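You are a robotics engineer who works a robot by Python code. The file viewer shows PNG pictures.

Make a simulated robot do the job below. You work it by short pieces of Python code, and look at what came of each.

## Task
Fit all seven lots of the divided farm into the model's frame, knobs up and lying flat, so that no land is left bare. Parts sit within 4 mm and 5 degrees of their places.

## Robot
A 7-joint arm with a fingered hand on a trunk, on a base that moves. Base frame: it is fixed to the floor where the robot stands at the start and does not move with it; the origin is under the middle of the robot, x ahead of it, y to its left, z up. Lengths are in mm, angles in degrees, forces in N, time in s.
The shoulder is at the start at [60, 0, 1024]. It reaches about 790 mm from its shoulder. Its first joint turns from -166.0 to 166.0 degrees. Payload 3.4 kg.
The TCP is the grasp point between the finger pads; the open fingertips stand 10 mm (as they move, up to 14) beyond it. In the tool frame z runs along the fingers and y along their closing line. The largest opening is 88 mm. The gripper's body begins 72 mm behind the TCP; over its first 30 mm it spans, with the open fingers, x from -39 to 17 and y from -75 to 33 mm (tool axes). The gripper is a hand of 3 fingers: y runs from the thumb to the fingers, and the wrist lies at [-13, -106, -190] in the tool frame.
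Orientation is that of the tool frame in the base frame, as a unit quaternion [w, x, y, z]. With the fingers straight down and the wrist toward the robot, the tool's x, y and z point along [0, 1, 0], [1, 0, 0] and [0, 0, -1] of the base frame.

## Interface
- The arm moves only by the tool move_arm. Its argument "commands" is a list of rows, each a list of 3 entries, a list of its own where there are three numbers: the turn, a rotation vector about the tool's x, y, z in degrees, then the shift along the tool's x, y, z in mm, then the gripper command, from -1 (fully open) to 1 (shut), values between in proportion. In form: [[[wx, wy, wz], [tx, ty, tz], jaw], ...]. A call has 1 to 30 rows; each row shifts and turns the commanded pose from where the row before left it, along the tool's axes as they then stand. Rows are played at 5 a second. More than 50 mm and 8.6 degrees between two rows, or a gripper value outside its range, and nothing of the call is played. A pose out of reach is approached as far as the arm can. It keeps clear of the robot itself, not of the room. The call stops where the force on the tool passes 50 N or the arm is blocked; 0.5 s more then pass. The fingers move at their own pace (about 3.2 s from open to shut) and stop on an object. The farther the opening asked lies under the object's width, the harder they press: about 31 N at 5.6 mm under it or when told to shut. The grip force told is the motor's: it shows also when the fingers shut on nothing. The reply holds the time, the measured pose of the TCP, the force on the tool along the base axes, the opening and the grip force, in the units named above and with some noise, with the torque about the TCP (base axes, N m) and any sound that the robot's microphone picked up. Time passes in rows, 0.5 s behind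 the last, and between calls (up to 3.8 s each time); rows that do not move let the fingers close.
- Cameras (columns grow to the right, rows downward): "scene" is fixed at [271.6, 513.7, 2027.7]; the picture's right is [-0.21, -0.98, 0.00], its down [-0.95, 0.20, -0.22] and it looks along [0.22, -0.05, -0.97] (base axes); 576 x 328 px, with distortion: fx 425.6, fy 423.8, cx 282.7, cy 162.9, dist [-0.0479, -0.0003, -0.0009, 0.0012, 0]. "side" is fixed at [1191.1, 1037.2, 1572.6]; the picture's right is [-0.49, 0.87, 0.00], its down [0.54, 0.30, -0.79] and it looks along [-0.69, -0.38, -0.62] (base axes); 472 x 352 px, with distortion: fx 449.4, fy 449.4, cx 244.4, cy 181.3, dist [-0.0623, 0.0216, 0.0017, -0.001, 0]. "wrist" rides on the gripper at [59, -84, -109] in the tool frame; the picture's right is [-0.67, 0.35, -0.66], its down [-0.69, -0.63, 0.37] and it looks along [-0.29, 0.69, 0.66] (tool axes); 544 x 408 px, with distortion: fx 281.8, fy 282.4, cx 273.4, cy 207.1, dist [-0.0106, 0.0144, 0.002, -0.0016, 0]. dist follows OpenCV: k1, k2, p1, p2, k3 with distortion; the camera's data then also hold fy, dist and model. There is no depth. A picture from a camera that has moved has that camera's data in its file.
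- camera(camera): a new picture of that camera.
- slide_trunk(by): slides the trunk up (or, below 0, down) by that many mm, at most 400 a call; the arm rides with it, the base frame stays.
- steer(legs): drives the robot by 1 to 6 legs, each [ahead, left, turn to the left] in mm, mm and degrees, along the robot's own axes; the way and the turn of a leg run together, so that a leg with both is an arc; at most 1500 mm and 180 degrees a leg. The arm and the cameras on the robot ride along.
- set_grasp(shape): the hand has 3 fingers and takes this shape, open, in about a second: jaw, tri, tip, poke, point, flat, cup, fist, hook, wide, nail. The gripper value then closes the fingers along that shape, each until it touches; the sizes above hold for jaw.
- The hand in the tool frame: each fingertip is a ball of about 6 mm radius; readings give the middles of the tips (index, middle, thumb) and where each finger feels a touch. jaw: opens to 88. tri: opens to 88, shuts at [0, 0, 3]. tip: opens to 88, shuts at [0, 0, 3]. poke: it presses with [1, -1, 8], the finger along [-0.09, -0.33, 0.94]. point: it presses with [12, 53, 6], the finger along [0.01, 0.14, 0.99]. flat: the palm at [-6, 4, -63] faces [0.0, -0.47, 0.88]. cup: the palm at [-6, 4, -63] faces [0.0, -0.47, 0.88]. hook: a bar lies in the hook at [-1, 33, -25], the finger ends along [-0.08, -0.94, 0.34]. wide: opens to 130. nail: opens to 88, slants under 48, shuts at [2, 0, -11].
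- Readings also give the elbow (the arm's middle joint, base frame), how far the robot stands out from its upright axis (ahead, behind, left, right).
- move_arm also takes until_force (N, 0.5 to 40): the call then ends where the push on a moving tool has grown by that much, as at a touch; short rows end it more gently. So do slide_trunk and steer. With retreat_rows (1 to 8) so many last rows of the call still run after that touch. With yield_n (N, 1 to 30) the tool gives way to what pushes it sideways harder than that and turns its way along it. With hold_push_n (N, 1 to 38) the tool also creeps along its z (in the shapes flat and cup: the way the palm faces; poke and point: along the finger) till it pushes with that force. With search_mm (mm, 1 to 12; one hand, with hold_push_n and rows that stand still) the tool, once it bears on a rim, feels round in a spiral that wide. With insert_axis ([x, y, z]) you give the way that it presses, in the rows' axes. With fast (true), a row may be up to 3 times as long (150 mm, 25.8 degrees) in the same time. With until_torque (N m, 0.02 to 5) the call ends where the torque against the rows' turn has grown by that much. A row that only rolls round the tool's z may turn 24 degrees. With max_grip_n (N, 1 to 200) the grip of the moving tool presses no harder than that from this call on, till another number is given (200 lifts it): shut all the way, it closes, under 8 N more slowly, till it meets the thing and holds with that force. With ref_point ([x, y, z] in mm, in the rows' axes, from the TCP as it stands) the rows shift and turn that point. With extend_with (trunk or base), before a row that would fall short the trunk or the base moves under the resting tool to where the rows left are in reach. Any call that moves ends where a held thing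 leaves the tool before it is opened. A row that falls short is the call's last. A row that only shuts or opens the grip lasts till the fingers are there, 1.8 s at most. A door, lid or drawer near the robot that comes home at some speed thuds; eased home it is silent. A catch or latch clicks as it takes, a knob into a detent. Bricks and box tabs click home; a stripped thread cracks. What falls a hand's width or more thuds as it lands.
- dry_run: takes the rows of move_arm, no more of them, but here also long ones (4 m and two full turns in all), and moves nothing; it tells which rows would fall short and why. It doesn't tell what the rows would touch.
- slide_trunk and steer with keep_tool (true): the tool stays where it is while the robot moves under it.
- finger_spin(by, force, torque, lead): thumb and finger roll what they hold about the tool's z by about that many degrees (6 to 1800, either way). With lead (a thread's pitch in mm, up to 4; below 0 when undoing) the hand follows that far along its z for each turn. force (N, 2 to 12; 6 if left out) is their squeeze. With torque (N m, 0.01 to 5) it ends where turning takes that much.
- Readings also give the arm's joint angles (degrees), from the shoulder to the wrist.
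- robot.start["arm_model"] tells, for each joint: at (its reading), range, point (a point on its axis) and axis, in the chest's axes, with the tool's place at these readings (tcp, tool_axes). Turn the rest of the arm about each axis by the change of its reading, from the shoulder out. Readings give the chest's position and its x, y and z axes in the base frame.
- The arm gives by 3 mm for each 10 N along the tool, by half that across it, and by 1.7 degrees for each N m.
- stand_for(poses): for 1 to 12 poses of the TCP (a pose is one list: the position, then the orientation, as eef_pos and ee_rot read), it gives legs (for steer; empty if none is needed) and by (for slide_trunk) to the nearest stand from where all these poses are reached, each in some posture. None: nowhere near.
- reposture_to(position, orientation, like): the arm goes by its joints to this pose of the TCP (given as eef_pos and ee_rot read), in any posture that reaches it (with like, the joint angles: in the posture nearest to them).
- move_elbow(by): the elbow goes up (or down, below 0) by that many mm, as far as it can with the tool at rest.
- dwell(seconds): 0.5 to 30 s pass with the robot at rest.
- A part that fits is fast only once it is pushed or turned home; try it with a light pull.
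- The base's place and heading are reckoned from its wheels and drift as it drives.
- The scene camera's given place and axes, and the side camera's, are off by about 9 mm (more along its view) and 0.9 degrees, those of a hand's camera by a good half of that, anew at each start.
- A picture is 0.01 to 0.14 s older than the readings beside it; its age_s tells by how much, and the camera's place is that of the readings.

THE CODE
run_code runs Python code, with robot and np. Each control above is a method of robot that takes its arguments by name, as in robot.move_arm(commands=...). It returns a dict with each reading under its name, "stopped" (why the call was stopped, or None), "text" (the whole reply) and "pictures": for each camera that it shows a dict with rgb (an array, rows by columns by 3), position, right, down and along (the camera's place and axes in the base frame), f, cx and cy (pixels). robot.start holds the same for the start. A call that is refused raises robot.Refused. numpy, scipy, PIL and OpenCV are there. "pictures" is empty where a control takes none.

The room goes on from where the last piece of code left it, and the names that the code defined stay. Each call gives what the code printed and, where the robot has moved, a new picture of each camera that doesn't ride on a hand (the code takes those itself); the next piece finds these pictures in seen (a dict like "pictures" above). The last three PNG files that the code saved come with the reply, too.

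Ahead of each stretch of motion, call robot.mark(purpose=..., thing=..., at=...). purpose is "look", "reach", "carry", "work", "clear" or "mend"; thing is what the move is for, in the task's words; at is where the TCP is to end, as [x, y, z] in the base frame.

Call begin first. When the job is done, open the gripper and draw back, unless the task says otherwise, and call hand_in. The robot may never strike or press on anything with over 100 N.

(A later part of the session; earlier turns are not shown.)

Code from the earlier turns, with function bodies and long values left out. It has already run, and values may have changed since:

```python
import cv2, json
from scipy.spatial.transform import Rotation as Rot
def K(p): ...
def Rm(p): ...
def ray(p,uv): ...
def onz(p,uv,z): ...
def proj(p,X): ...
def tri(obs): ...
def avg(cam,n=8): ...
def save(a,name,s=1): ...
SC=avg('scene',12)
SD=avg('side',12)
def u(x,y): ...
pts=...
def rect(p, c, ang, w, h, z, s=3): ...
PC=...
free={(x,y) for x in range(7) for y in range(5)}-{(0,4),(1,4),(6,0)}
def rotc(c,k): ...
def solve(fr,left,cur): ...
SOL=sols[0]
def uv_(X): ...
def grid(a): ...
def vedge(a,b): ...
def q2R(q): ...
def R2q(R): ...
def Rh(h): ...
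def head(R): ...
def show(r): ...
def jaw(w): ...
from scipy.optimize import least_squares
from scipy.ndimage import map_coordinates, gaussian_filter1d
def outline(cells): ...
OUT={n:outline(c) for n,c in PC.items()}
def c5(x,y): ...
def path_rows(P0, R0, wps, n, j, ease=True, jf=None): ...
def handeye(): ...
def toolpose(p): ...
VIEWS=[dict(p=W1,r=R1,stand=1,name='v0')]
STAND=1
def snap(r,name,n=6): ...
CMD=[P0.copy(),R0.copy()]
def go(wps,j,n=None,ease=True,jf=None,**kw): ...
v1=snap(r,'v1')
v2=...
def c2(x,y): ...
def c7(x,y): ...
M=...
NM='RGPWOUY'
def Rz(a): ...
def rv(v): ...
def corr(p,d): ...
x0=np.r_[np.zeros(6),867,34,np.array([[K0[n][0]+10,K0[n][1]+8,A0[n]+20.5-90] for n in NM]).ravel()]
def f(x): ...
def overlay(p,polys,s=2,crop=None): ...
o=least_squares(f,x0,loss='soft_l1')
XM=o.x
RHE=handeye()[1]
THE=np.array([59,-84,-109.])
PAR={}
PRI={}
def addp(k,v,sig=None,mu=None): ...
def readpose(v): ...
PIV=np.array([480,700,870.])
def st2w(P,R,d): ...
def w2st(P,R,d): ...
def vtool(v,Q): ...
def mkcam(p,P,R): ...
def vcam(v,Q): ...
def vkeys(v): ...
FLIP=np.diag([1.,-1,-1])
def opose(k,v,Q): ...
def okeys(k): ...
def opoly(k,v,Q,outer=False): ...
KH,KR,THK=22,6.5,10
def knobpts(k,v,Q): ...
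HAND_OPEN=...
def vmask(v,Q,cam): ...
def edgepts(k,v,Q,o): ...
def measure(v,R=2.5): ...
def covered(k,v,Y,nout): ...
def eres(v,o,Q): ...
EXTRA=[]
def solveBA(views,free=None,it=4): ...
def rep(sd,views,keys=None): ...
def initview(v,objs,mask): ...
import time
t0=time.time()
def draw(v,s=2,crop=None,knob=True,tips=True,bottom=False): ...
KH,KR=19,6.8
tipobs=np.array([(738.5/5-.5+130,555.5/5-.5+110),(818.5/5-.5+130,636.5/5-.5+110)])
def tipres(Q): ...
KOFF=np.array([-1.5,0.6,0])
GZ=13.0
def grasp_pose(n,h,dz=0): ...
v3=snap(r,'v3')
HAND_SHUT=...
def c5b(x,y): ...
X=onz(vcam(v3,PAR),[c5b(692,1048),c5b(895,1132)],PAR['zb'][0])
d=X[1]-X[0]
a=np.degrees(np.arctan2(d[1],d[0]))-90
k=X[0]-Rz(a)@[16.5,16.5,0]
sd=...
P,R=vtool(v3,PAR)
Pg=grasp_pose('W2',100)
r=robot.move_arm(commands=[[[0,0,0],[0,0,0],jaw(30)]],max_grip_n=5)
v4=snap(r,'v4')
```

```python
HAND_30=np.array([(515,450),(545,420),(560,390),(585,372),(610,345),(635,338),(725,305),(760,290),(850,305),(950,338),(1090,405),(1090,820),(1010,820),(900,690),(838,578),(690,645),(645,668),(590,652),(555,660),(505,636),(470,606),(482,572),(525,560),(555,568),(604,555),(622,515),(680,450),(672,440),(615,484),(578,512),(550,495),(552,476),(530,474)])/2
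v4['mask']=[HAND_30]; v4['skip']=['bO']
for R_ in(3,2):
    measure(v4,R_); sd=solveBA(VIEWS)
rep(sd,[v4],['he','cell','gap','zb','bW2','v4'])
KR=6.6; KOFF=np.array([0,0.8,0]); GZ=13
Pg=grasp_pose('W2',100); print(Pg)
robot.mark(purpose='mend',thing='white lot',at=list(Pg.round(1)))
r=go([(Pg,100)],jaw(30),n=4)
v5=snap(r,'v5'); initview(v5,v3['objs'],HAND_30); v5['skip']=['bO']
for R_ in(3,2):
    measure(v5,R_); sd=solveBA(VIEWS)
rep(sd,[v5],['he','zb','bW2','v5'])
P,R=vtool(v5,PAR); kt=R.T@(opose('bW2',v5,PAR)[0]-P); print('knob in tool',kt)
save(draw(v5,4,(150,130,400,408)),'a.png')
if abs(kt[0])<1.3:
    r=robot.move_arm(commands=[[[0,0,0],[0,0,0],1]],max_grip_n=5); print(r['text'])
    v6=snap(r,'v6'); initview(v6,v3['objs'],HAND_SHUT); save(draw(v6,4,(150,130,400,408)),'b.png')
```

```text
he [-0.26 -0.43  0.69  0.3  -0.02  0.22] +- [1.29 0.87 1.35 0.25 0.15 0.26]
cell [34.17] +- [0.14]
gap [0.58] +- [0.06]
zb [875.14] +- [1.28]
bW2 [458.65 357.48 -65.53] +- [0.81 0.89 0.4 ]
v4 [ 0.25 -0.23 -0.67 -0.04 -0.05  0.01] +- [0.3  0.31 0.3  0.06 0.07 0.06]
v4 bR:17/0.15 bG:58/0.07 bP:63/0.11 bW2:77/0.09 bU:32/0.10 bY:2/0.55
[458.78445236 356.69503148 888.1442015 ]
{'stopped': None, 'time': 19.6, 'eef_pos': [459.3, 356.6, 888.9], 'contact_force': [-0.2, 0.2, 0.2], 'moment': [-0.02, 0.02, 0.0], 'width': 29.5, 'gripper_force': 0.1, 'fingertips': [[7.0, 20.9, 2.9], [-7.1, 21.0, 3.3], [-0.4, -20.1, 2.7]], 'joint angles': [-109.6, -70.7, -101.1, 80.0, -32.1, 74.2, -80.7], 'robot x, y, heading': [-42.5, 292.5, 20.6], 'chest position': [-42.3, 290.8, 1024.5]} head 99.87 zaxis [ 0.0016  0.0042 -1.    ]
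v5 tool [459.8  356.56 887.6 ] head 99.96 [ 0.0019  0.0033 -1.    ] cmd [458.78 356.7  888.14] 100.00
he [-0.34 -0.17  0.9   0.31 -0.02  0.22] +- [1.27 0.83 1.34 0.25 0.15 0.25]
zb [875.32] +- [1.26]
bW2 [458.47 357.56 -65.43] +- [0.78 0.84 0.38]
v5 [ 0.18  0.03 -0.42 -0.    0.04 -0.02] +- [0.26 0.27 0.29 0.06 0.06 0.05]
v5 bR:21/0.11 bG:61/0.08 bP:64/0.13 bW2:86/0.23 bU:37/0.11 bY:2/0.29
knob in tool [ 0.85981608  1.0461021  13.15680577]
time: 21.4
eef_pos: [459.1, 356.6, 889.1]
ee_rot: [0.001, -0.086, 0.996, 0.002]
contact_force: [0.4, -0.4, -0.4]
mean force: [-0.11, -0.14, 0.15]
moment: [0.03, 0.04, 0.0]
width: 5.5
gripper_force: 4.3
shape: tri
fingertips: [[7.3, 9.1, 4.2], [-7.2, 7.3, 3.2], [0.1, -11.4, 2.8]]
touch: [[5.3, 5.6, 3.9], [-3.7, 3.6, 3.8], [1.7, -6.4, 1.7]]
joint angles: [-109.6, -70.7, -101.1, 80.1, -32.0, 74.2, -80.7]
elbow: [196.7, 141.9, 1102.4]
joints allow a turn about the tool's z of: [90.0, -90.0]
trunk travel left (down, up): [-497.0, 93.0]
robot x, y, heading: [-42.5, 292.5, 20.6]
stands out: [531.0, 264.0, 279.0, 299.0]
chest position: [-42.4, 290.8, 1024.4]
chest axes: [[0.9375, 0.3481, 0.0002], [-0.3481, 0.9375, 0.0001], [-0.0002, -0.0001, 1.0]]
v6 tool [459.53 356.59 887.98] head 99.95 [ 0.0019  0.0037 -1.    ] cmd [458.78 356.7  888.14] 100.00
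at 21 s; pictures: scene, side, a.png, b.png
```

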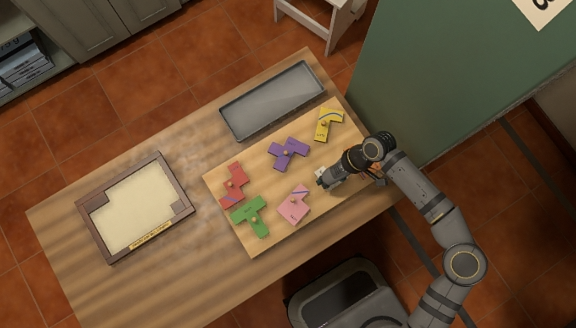

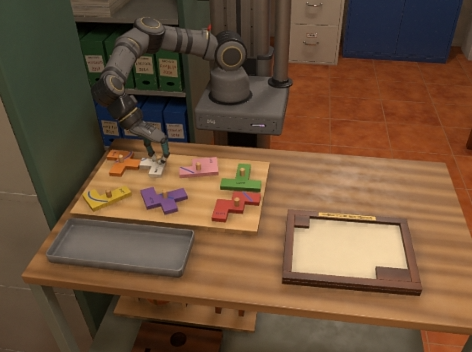

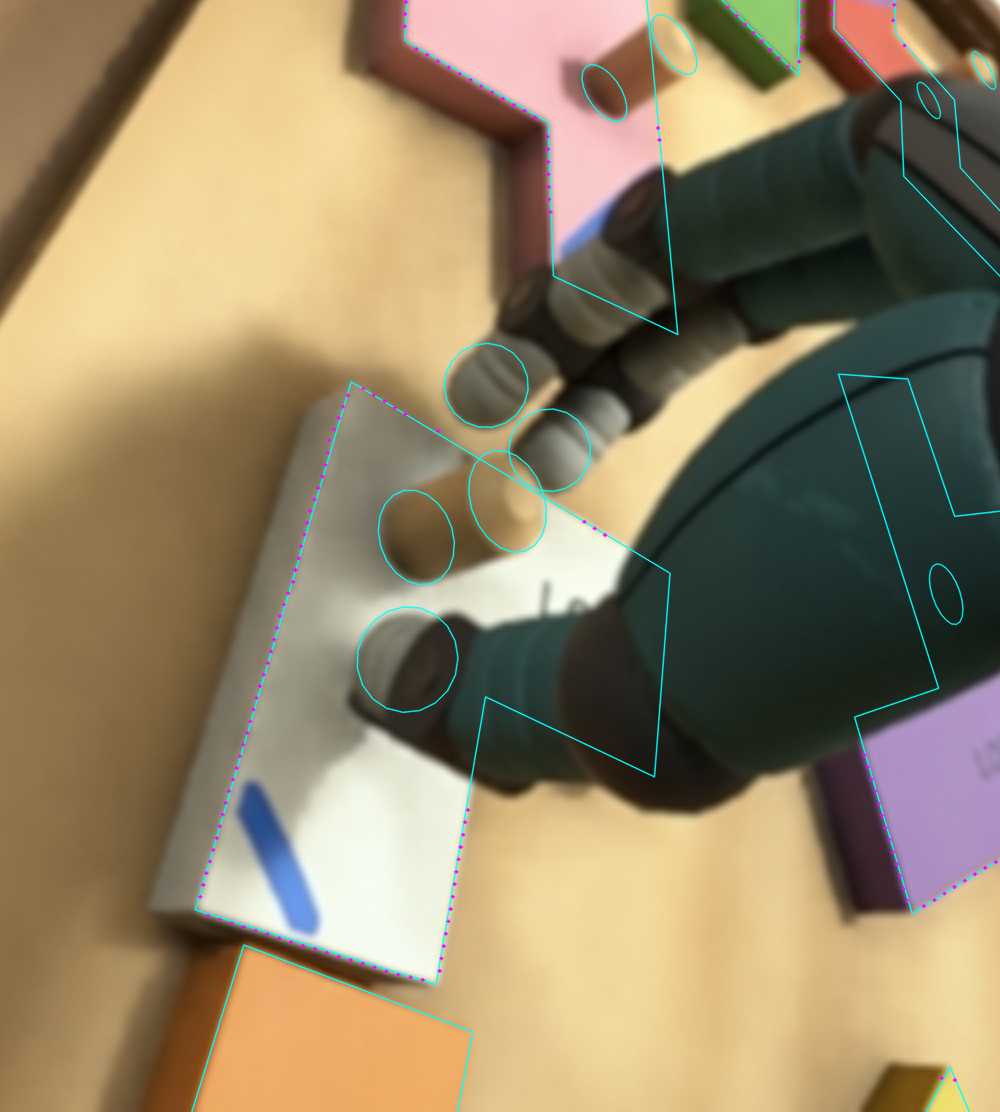

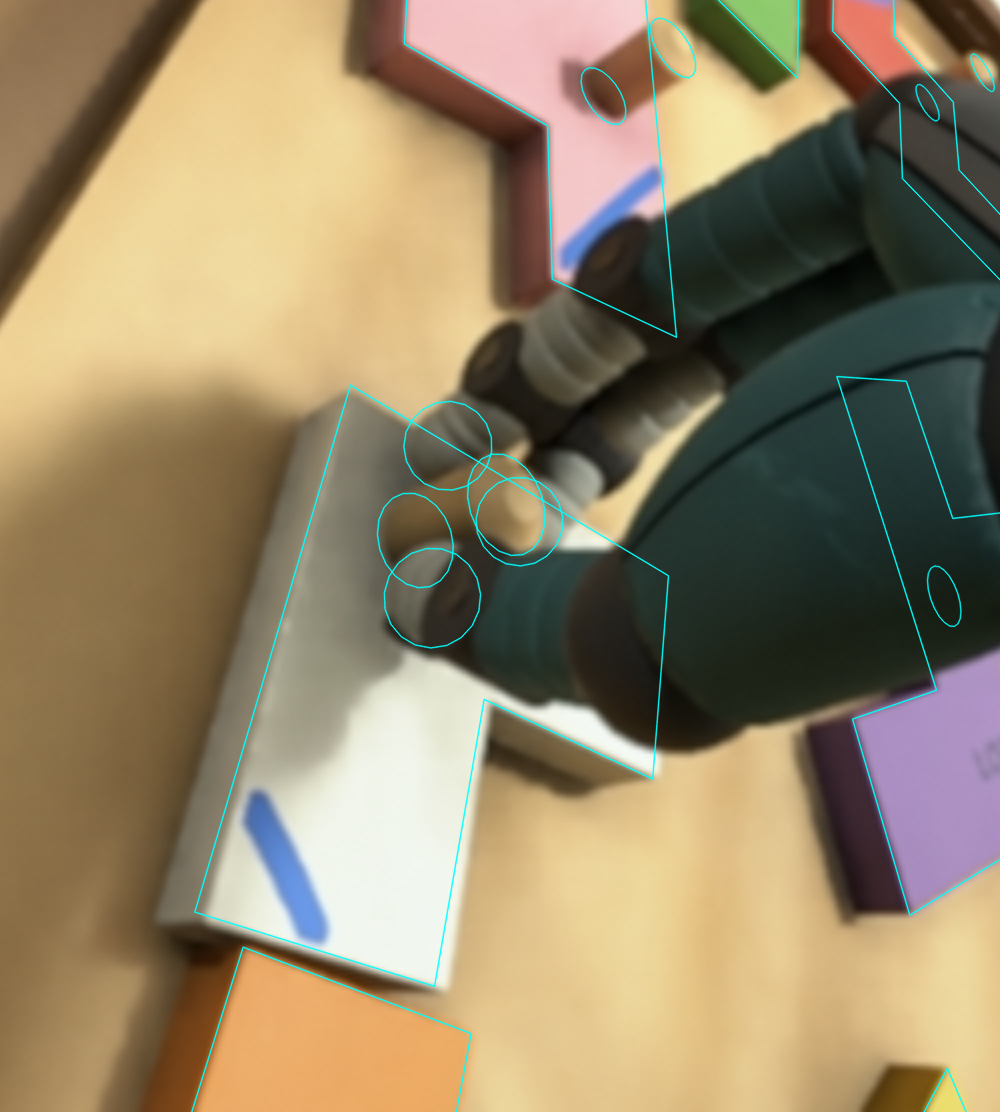

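```python
HAND_HOLD=np.array([(497,478),(526,450),(536,422),(560,412),(585,378),(612,364),(725,305),(760,290),(850,305),(950,338),(1090,405),(1090,820),(1010,820),(900,690),(838,578),(750,610),(675,628),(635,641),(590,616),(560,617),(520,598),(488,578),(494,540)])/2
robot.mark(purpose='carry',thing='white lot',at=list((Pg+[0,0,52]).round(1)))
r=go([(Pg+[0,0,52],100)],1,n=5); print(r.get('touch'))
v7=snap(r,'v7'); BOARD=['b'+n for n in 'RGPOUY']; initview(v7,BOARD+['hW'],HAND_HOLD); v7['skip']=['bO']
def inithold(k,kb,v):
    P,R=vtool(v,PAR); Po,Ro=opose(kb,v,PAR); A=FLIP@R.T@Ro
    addp(k,np.r_[0.3,0,(R.T@(Po-P))[2],0,0,np.degrees(np.arctan2(A[1,0],A[0,0]))],[2,2,2,3,3,4])
inithold('hW','bW2',v6)
for R_ in(5,3,2):
    measure(v7,R_); sd=solveBA([v7],free=['v7','hW'])
rep(sd,[v7]); save(draw(v7,4,(150,130,400,408),bottom=True),'a.png'); save(v7['p']['rgb'],'b.png',2)
# table edge and lower shelf in the present frame
c0=vcam(VIEWS[0],PAR); c1=vcam(v1,PAR)
for z in(845,850,855): print(z,uv_(onz(c0,[c2(0,358),c2(615,795)],z)),uv_(onz(c1,[c2(40,0),c2(113,800)],z)),uv_(onz(vcam(v2,PAR),[c2(0,335),c2(405,5)],z)))
for z in(200,300,400): print(z,'shelf',uv_(onz(c0,[c2(10,610),c2(225,745)],z)),'base',uv_(onz(c0,[c2(10,755),c2(80,792)],z)))
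```

```text
{'stopped': None, 'time': 22.8, 'eef_pos': [458.2, 357.1, 940.8], 'contact_force': [0.6, 0.0, -1.0], 'moment': [-0.02, -0.01, 0.0], 'width': 5.5, 'gripper_force': 3.8, 'fingertips': [[7.3, 9.1, 4.2], [-7.7, 6.5, 2.8], [0.1, -11.4, 2.8]], 'joint angles': [-109.7, -66.6, -97.3, 77.1, -29.3, 79.5, -78.5], 'robot x, y, heading': [-42.5, 292.5, 20.6], 'chest position': [-42.4, 290.8, 1024.4]} head 99.87 zaxis [ 0.0016  0.0042 -1.    ]
[[4.6, 6.2, 4.4], [-3.8, 4.1, 2.8], [0.1, -6.0, 3.2]]
v7 tool [458.17 357.14 940.46] head 99.79 [ 0.0006  0.0036 -1.    ] cmd [458.78 356.7  940.14] 100.00
v7 [ 0.28 -0.08 -0.26 -0.03 -0.07  0.04] +- [0.19 0.15 0.19 0.05 0.06 0.06]
hW [  0.83  -0.22  12.54   3.53  -0.82 104.05] +- [0.3  0.19 0.38 0.42 0.35 0.16]
v7 bR:18/0.13 bG:57/0.08 bP:69/0.10 bU:31/0.14 bY:5/0.36 hW:95/0.18
845 [[408. 409. 845.]
 [422. -21. 845.]] [[404. 496. 845.]
 [409. 167. 845.]] [[409. 200. 845.]
 [401. 511. 845.]]
850 [[406. 408. 850.]
 [421. -16. 850.]] [[404. 490. 850.]
 [408. 167. 850.]] [[411. 198. 850.]
 [403. 500. 850.]]
855 [[405. 406. 855.]
 [419. -11. 855.]] [[404. 484. 855.]
 [407. 168. 855.]] [[412. 196. 855.]
 [405. 490. 855.]]
200 shelf [[407. 380. 200.]
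 [405.  67. 200.]] base [[300. 261. 200.]
 [300. 175. 200.]]
300 shelf [[396. 371. 300.]
 [394.  91. 300.]] base [[300. 265. 300.]
 [300. 187. 300.]]
400 shelf [[384. 363. 400.]
 [383. 115. 400.]] base [[300. 268. 400.]
 [300. 200. 400.]]
at 23 s; pictures: scene, side, a.png, b.png
```

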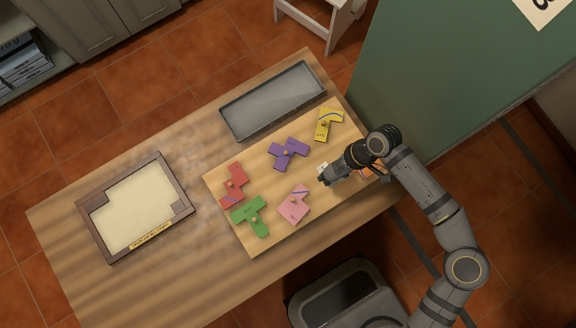

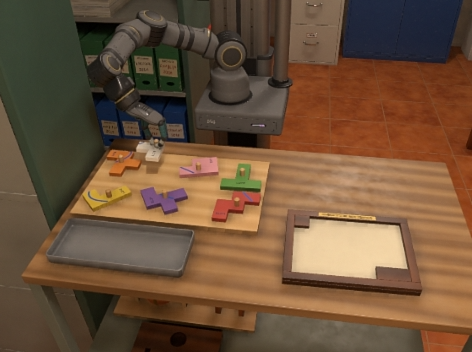

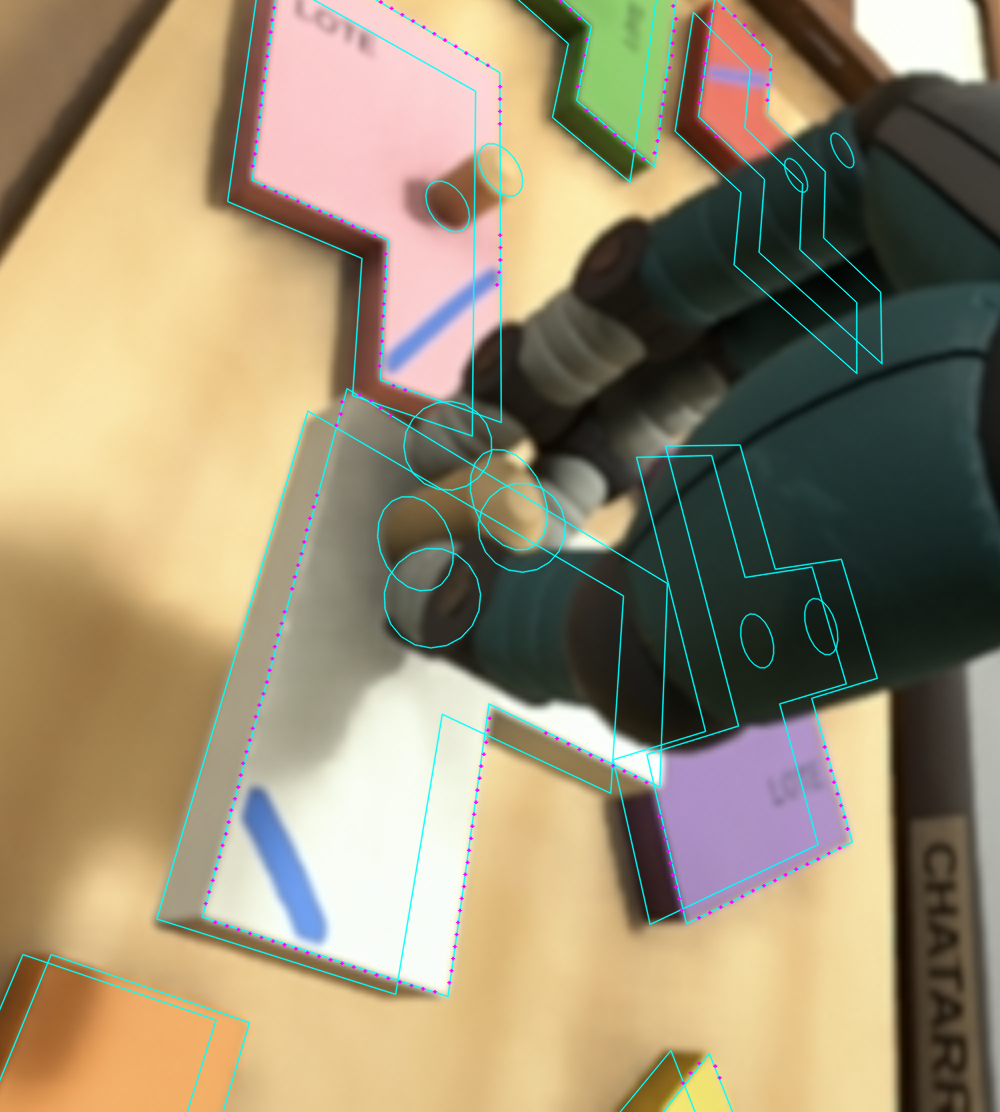

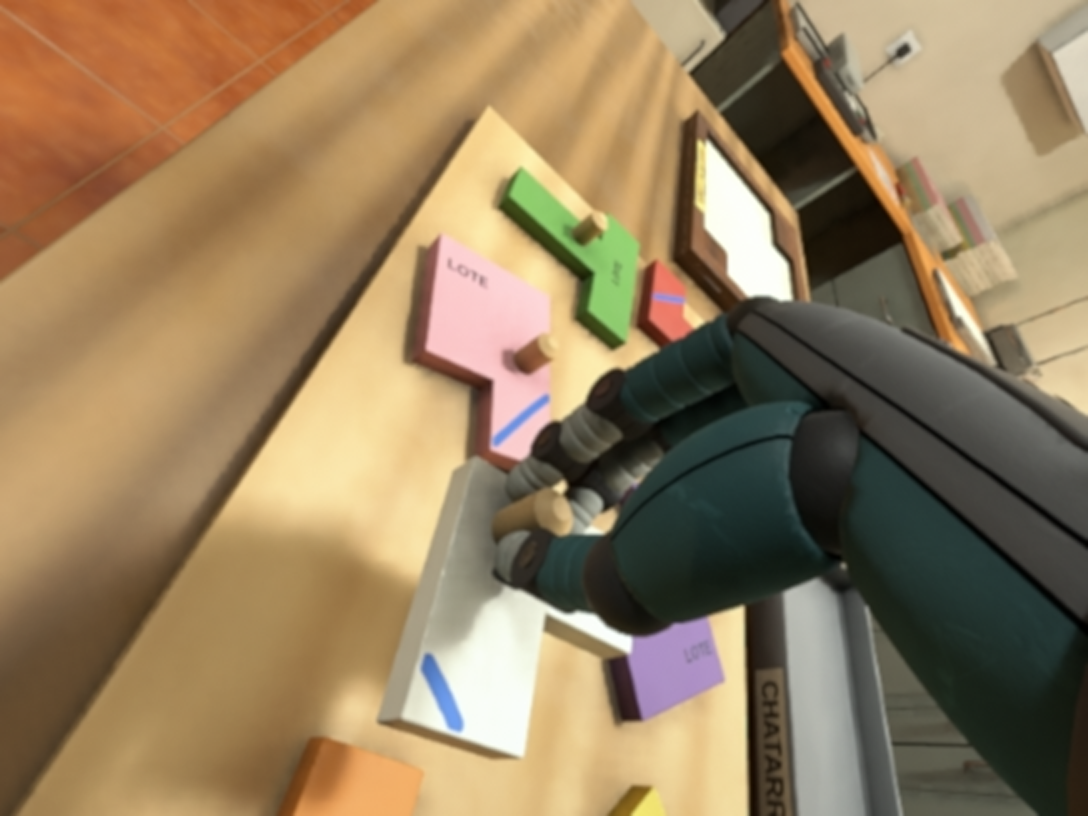

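```python
addp('sc',np.zeros(6),[12,12,20,1.2,1.2,1.5]); addp('sd',np.zeros(6),[12,12,20,1.2,1.2,1.5])
kn={'Y':'kY','U':'kPu','O':'kO','W':'kW','P':'kPi','G':'kG','R':'kR'}
for key,p,i in(('sc',SC,0),('sd',SD,1)):
    def f(d): return np.r_[np.concatenate([proj(corr(p,d),np.r_[PAR['b'+n][:2],PAR['zb'][0]+19])[0]-u(*pts[kn[n]][i]) for n in NM])/.5,d/PRI[key][1]]
    PAR[key]=least_squares(f,np.zeros(6)).x; print(PAR[key].round(2))
vs=dict(p=SC,fixed='sc',name='SC',objs=['b'+n for n in NM]+['fF']); vd=dict(p=SD,fixed='sd',name='SD',objs=['b'+n for n in NM]+['fF'])
C=np.array([tri([(vcam(vs,PAR),u(*pts[k][0])),(vcam(vd,PAR),u(*pts[k][1]))])[0] for k in('frFR','frFL','frNL','frNR')]); print(C.round(1))
d=C[0]-C[1]+C[3]-C[2]
addp('fF',[*C.mean(0)[:2],np.degrees(np.arctan2(d[1],d[0]))],20); addp('zf',[C[:,2].mean()],15); addp('fgap',[.5],.5); addp('fdep',[8],3); addp('fw',[18],2)
for R_ in(2.5,2,1.5):
    for v in(vs,vd): measure(v,R_)
    sd=solveBA([vs,vd],free=['sc','sd','fF','zf','fw','fdep','bias_s'])
rep(sd,[vs,vd])
for v in (v1,v2,v7): v['objs'].append('fF')
save(np.hstack([draw(v1,5,(210,0,350,160)),draw(v7,5,(320,20,430,180))]),'a.png'); save(draw(vs,7,(65,140,205,275)),'b.png'); save(draw(vd,7,(270,195,435,305)),'c.png')
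addp('zp',[PAR['zf'][0]+1],4)
for n in NM: addp('f'+n,[0,0,0],[1,1,1]); print(n,uv_(np.r_[PAR['b'+n][:2],0]),uv_(opose('f'+n,None,PAR)[0]),((PAR['fF'][2]+90*SOL[n][1]-PAR['b'+n][2])+180)%360-180)
```

```text
[ -4.57   0.46 -10.26   0.41  -0.54  -1.42]
[11.51 -1.99 -5.06 -0.07 -1.01 -0.24]
[[ 644.3  815.9  866.7]
 [ 536.7 1069.2  868.5]
 [ 347.8  988.3  869.7]
 [ 453.5  735.6  870.7]]
bias_s [0.25] +- [0.25]
sc [ 6.66 -0.22 -7.75  0.27 -1.07 -1.29] +- [4.87 6.58 1.56 0.32 0.23 0.09]
sd [14.74 -0.11 -7.23 -0.06 -1.13 -0.25] +- [2.96 2.96 1.66 0.15 0.15 0.08]
fF [494.94 903.79 -67.18] +- [0.68 0.66 0.14]
zf [869.56] +- [1.06]
fdep [8.02] +- [0.83]
fw [19.57] +- [0.4]
SC bR:38/0.37 bG:42/0.38 bP:34/0.31 bW:26/0.16 bO:36/0.28 bU:38/0.28 bY:33/0.18 fF:90/0.14 fFo:55/0.17
SD bR:38/0.29 bG:36/0.19 bP:28/0.30 bW:19/0.11 bO:31/0.21 bU:34/0.13 bY:31/0.11 fF:105/0.15 fFo:68/0.30
R [[691. 414.   0.]] [[812. 677. 871.]] 1.2558792581680223
G [[573. 406.   0.]] [[741. 743. 871.]] 179.13968679239525
P [[566. 288.   0.]] [[816. 575. 871.]] -104.38091785915879
W [[541. 188.   0.]] [[844. 713. 871.]] -85.23911075236538
O [[566.  73.   0.]] [[744. 674. 871.]] 91.2742605170933
U [[689. 236.   0.]] [[747. 606. 871.]] -120.10778234425959
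Y [[709. 100.   0.]] [[773. 778. 871.]] 45.56967621032376
at 23 s; pictures: a.png, b.png, c.png
```

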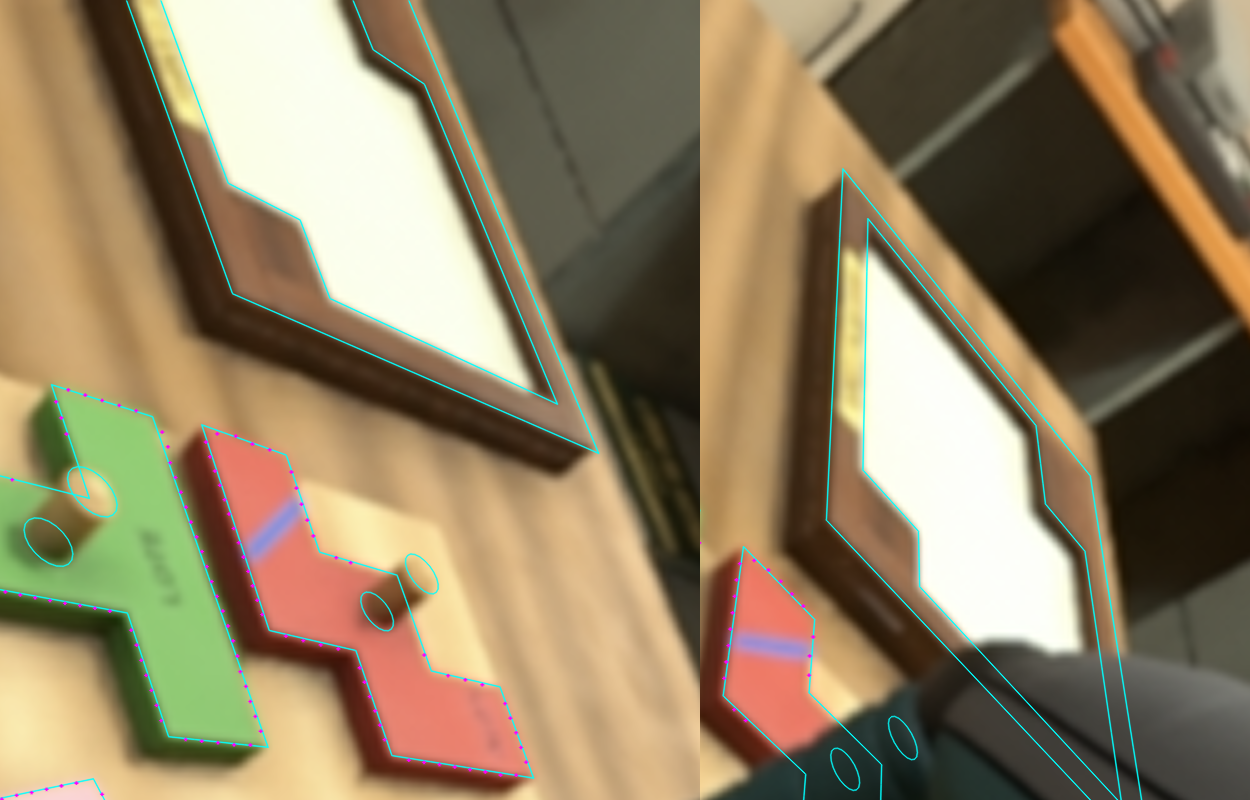

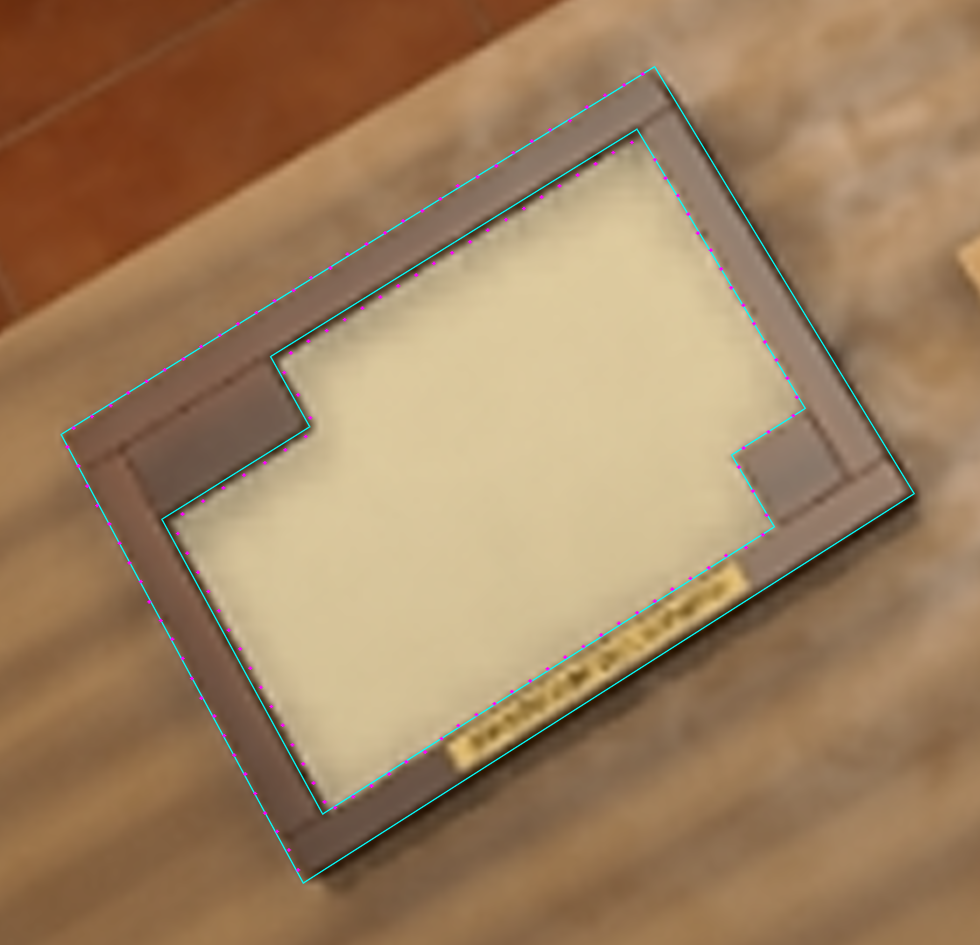

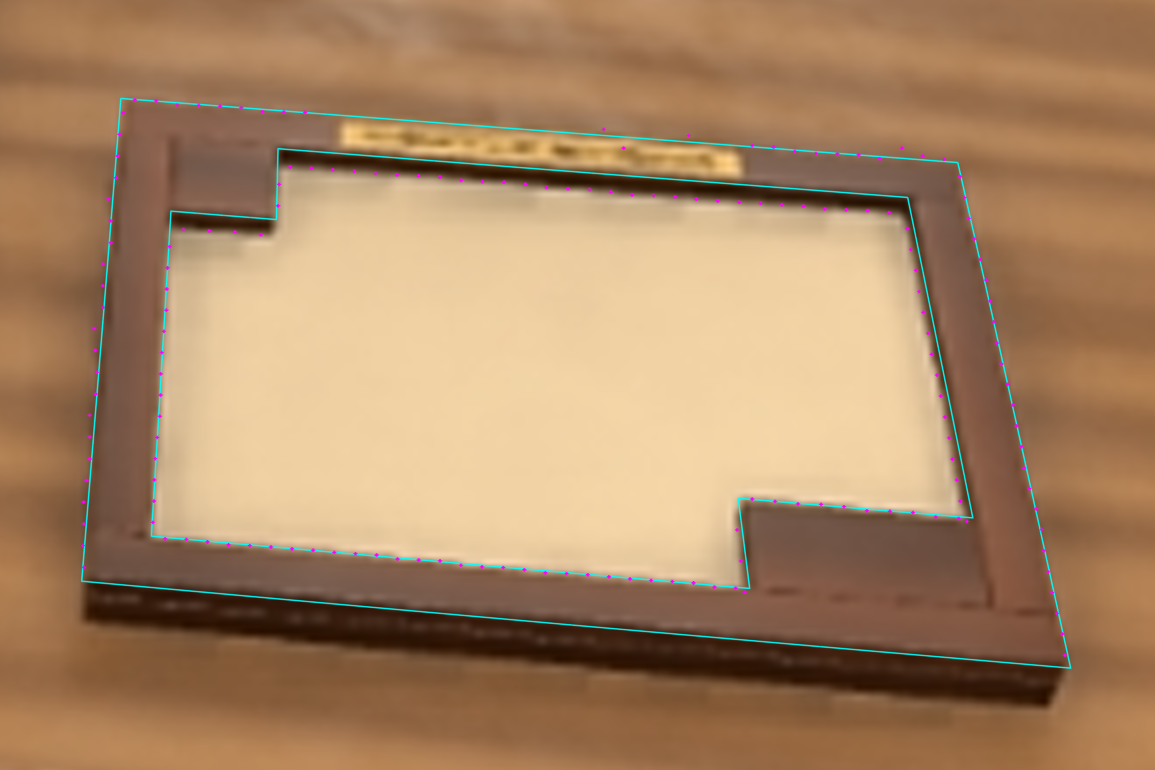

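```python
def place_pose(n,off=(0,0),dz=0,dyaw=0,level=False):
    # tool pose (stand frame) that puts the held lot at its place; off in frame axes
    F=PAR['fF']; (x,y),kk=SOL[n]; q=PAR['h'+n]
    Po=np.r_[F[:2],PAR['zp'][0]+dz]+Rz(F[2])@np.array([(x-3)*PAR['cell'][0]+off[0],(y-2)*PAR['cell'][0]+off[1],0])
    Ro=Rz(F[2]+90*kk+dyaw); R=Ro@((rv([q[3],q[4],0]) if level else np.eye(3))@FLIP@Rz(q[5])).T
    return w2st(Po-R@q[:3],R,PAR['st%d'%STAND])
Pp,Rp=place_pose('W',dz=40); print(Pp,head(Rp))
robot.mark(purpose='carry',thing='white lot',at=list(place_pose('W')[0].round(1)))
r=robot.steer(legs=[[68,395,1.0]]); show(r); print(r.get('touch'), r['stands out'],uv_(np.r_[r['robot x, y, heading'][:2],0]))
STAND=2; addp('st2',np.zeros(6),[10,10,1,.1,.1,1.5])
CMD[0]=np.array(r['eef_pos']); CMD[1]=Rh(head(q2R(r['ee_rot']))+.13)
v8=snap(r,'v8'); initview(v8,['fF','hW'],HAND_HOLD); save(draw(v8,2),'a.png')
print(robot.dry_run(commands=path_rows(CMD[0],CMD[1],[(Pp,head(Rp)),(Pp-[0,0,42],head(Rp))],None,1))['text'])
```

```text
[544.93251124 960.89523992 923.1013501 ] 8.772522256593327
{'stopped': None, 'time': 25.4, 'eef_pos': [383.7, 751.0, 940.0], 'contact_force': [-0.8, -0.3, 0.0], 'moment': [-0.02, 0.01, 0.01], 'width': 5.6, 'gripper_force': 5.5, 'fingertips': [[7.3, 9.1, 4.2], [-6.3, 6.8, 2.6], [0.1, -11.4, 2.8]], 'joint angles': [-109.7, -66.6, -97.3, 77.1, -29.3, 79.5, -78.5], 'robot x, y, heading': [-113.6, 674.3, 21.6], 'chest position': [-117.0, 673.3, 1022.8]} head 100.91 zaxis [ 0.0016  0.0042 -1.    ]
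[[5.2, 6.3, 4.2], [-4.4, 4.3, 3.0], [1.0, -5.9, 2.5]] [531.0, 263.0, 277.0, 295.0] [[127. 672.   0.]]
v8 tool [384.41 750.96 941.15] head 100.97 [ 0.0018  0.0063 -1.    ] cmd [383.7 751.  940. ] 101.04
every row is in reach
fingertips at the last pose, as now bent (base frame): [[554.0, 968.0, 878.0], [554.0, 954.0, 879.0], [535.0, 958.0, 880.0]]
at 25 s; pictures: scene, side, a.png
```

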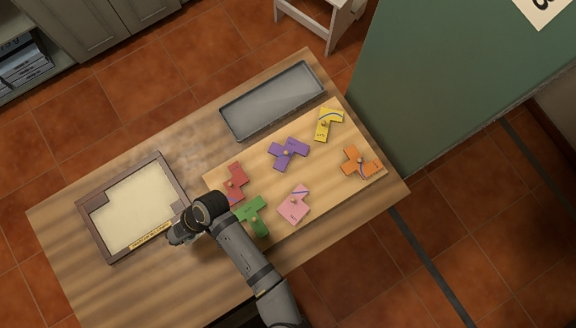

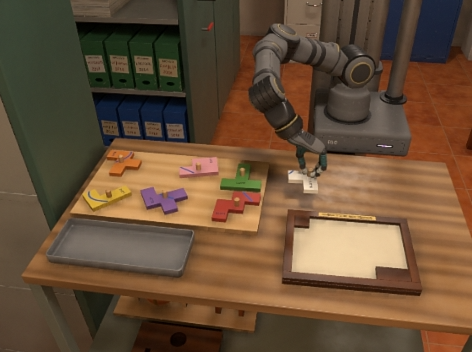

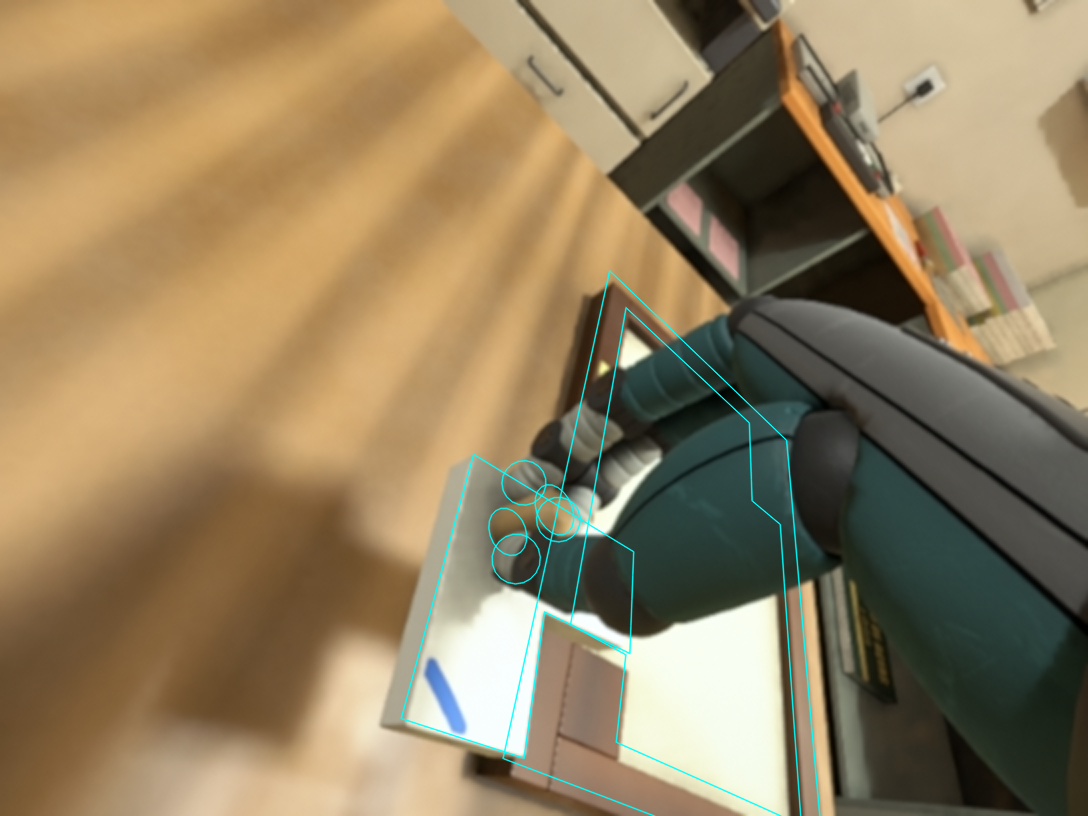

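```python
def rehold(v,n):
    k='h'+n+v['name']; addp(k,PAR['h'+n],[.7,.7,.7,3,3,4]); v['objs']=[o for o in v['objs'] if o[0]!='h']+[k]; return k
def f(d):
    PAR['st2'][[0,1,5]]=d; cam=vcam(v8,PAR); F=PAR['fF']
    X=np.vstack([opoly('fF',v8,PAR,True)[0],np.r_[F[:2],PAR['zf'][0]]+Rz(F[2])@[3.5*34.1+.5,-1.5*34.1-.5,0]])
    return np.r_[(proj(cam,X)-[c2(612,281),c2(617,758)]).ravel(),d[2]/1]
o=least_squares(f,np.zeros(3)); f(o.x); print(o.x,o.fun)
k=rehold(v8,'W')
for R_ in(4,3,2):
    measure(v8,R_); sd=solveBA([v8],free=['v8','st2',k])
rep(sd,[v8]); PAR['hW']=PAR[k].copy()
Pp,Rp=place_pose('W',off=(2,-2),dz=17); hp=head(Rp); print(Pp,hp)
mid=CMD[0]+(Pp-CMD[0])*.55; mid[2]=928
r=go([(mid,101+(hp-101)*.55)],1); v9=snap(r,'v9'); initview(v9,['fF','hW'],HAND_HOLD)
if not r['stopped']:
    r=go([(Pp,hp)],1); print(r.get('touch')); v10=snap(r,'v10'); initview(v10,['fF','hW'],HAND_HOLD)
    for v in(v9,v10):
        k=rehold(v,'W')
        for R_ in(5,3,2):
            measure(v,R_); sd=solveBA([x for x in (v8,v9,v10) if 'obs' in x],free=['v8','v9','v10','st2',k])
        rep(sd,[v])
    save(draw(v9,3),'a.png'); save(draw(v10,3),'b.png'); save(v10['p']['rgb'],'c.png',3)
```

```text
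[-3.14083317  4.13235743  0.57068423] [ 0.42312864 -0.87466638  0.11296584  0.3210319   0.57068423]
st2 [-5.06  4.16  0.08  0.01 -0.03 -0.  ] +- [0.77 0.59 0.62 0.09 0.08 0.18]
v8 [-0.01  0.01  0.02  0.01 -0.03  0.  ] +- [0.5  0.5  0.46 0.09 0.07 0.1 ]
hWv8 [  1.22  -0.48  12.71   3.11   1.48 106.31] +- [0.28 0.17 0.44 0.36 0.36 0.16]
v8 fF:73/0.09 hWv8:95/0.19 fFo:45/0.08
[549.20030683 953.75237939 900.13547112] 6.51044382610755
{'stopped': None, 'time': 27.5, 'eef_pos': [476.2, 863.8, 928.4], 'contact_force': [-0.1, -0.1, 0.5], 'moment': [-0.02, 0.0, 0.06], 'width': 6.2, 'gripper_force': 4.9, 'fingertips': [[7.3, 9.1, 4.2], [-8.6, 7.2, 3.2], [0.1, -11.4, 2.8]], 'joint angles': [-130.3, -54.4, -116.5, 76.5, -35.1, 42.2, -21.0], 'robot x, y, heading': [-113.5, 674.1, 21.6], 'chest position': [-117.0, 673.6, 1022.8]} head 48.89 zaxis [-0.0049  0.004  -1.    ]
v9 tool [476.19 863.09 929.14] head 48.93 [-0.0039  0.0037 -1.    ] cmd [474.73 862.51 928.  ] 49.03
{'stopped': None, 'time': 29.4, 'eef_pos': [551.7, 952.5, 901.2], 'contact_force': [-0.7, -1.8, 0.6], 'moment': [0.02, -0.02, 0.0], 'width': 6.3, 'gripper_force': 5.2, 'fingertips': [[6.7, 8.0, 2.8], [-8.6, 7.2, 3.2], [-1.6, -11.2, 1.8]], 'joint angles': [-164.0, -73.1, -116.3, 38.9, -81.8, 57.6, 40.4], 'robot x, y, heading': [-113.6, 674.1, 21.6], 'chest position': [-114.9, 675.0, 1023.0]} head 6.49 zaxis [-0.0017  0.0042 -1.    ]
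[[5.0, 5.0, 2.6], [-4.6, 3.8, 2.9], [1.1, -5.9, 2.3]]
v10 tool [551.49 953.38 900.22] head 6.49 [-0.0018  0.0028 -1.    ] cmd [549.2  953.75 900.14] 6.51
st2 [-5.69  5.32  0.57  0.04  0.03  0.13] +- [0.47 0.39 0.42 0.07 0.06 0.09]
v8 [ 0.52 -0.96 -0.33 -0.06 -0.07 -0.12] +- [0.4  0.39 0.39 0.08 0.07 0.08]
v9 [-0.53  0.98  0.48  0.05  0.12  0.02] +- [0.4  0.39 0.37 0.07 0.07 0.09]
hWv9 [  1.04  -0.48  12.31   2.39   0.71 104.43] +- [0.24 0.18 0.35 0.48 0.39 0.2 ]
v9 fF:249/0.32 hWv9:88/0.24 fFo:148/0.38
st2 [-5.07  6.88 -0.22  0.23  0.03  0.32] +- [0.4  0.31 0.35 0.06 0.06 0.07]
v8 [ 0.7  -1.9  -0.47 -0.11 -0.07 -0.21] +- [0.37 0.34 0.37 0.07 0.06 0.08]
v9 [-0.55 -0.42  0.61 -0.1   0.13 -0.14] +- [0.32 0.32 0.31 0.07 0.07 0.07]
v10 [-0.16  2.33 -0.19  0.36 -0.01  0.04] +- [0.33 0.32 0.32 0.07 0.09 0.07]
hWv10 [  0.3   -0.4   12.46   2.48   1.28 107.36] +- [0.22 0.4  0.48 0.79 0.35 0.46]
v10 fF:103/0.31 hWv10:74/0.12 fFo:97/0.11
at 29 s; pictures: scene, side, a.png, b.png, c.png
```

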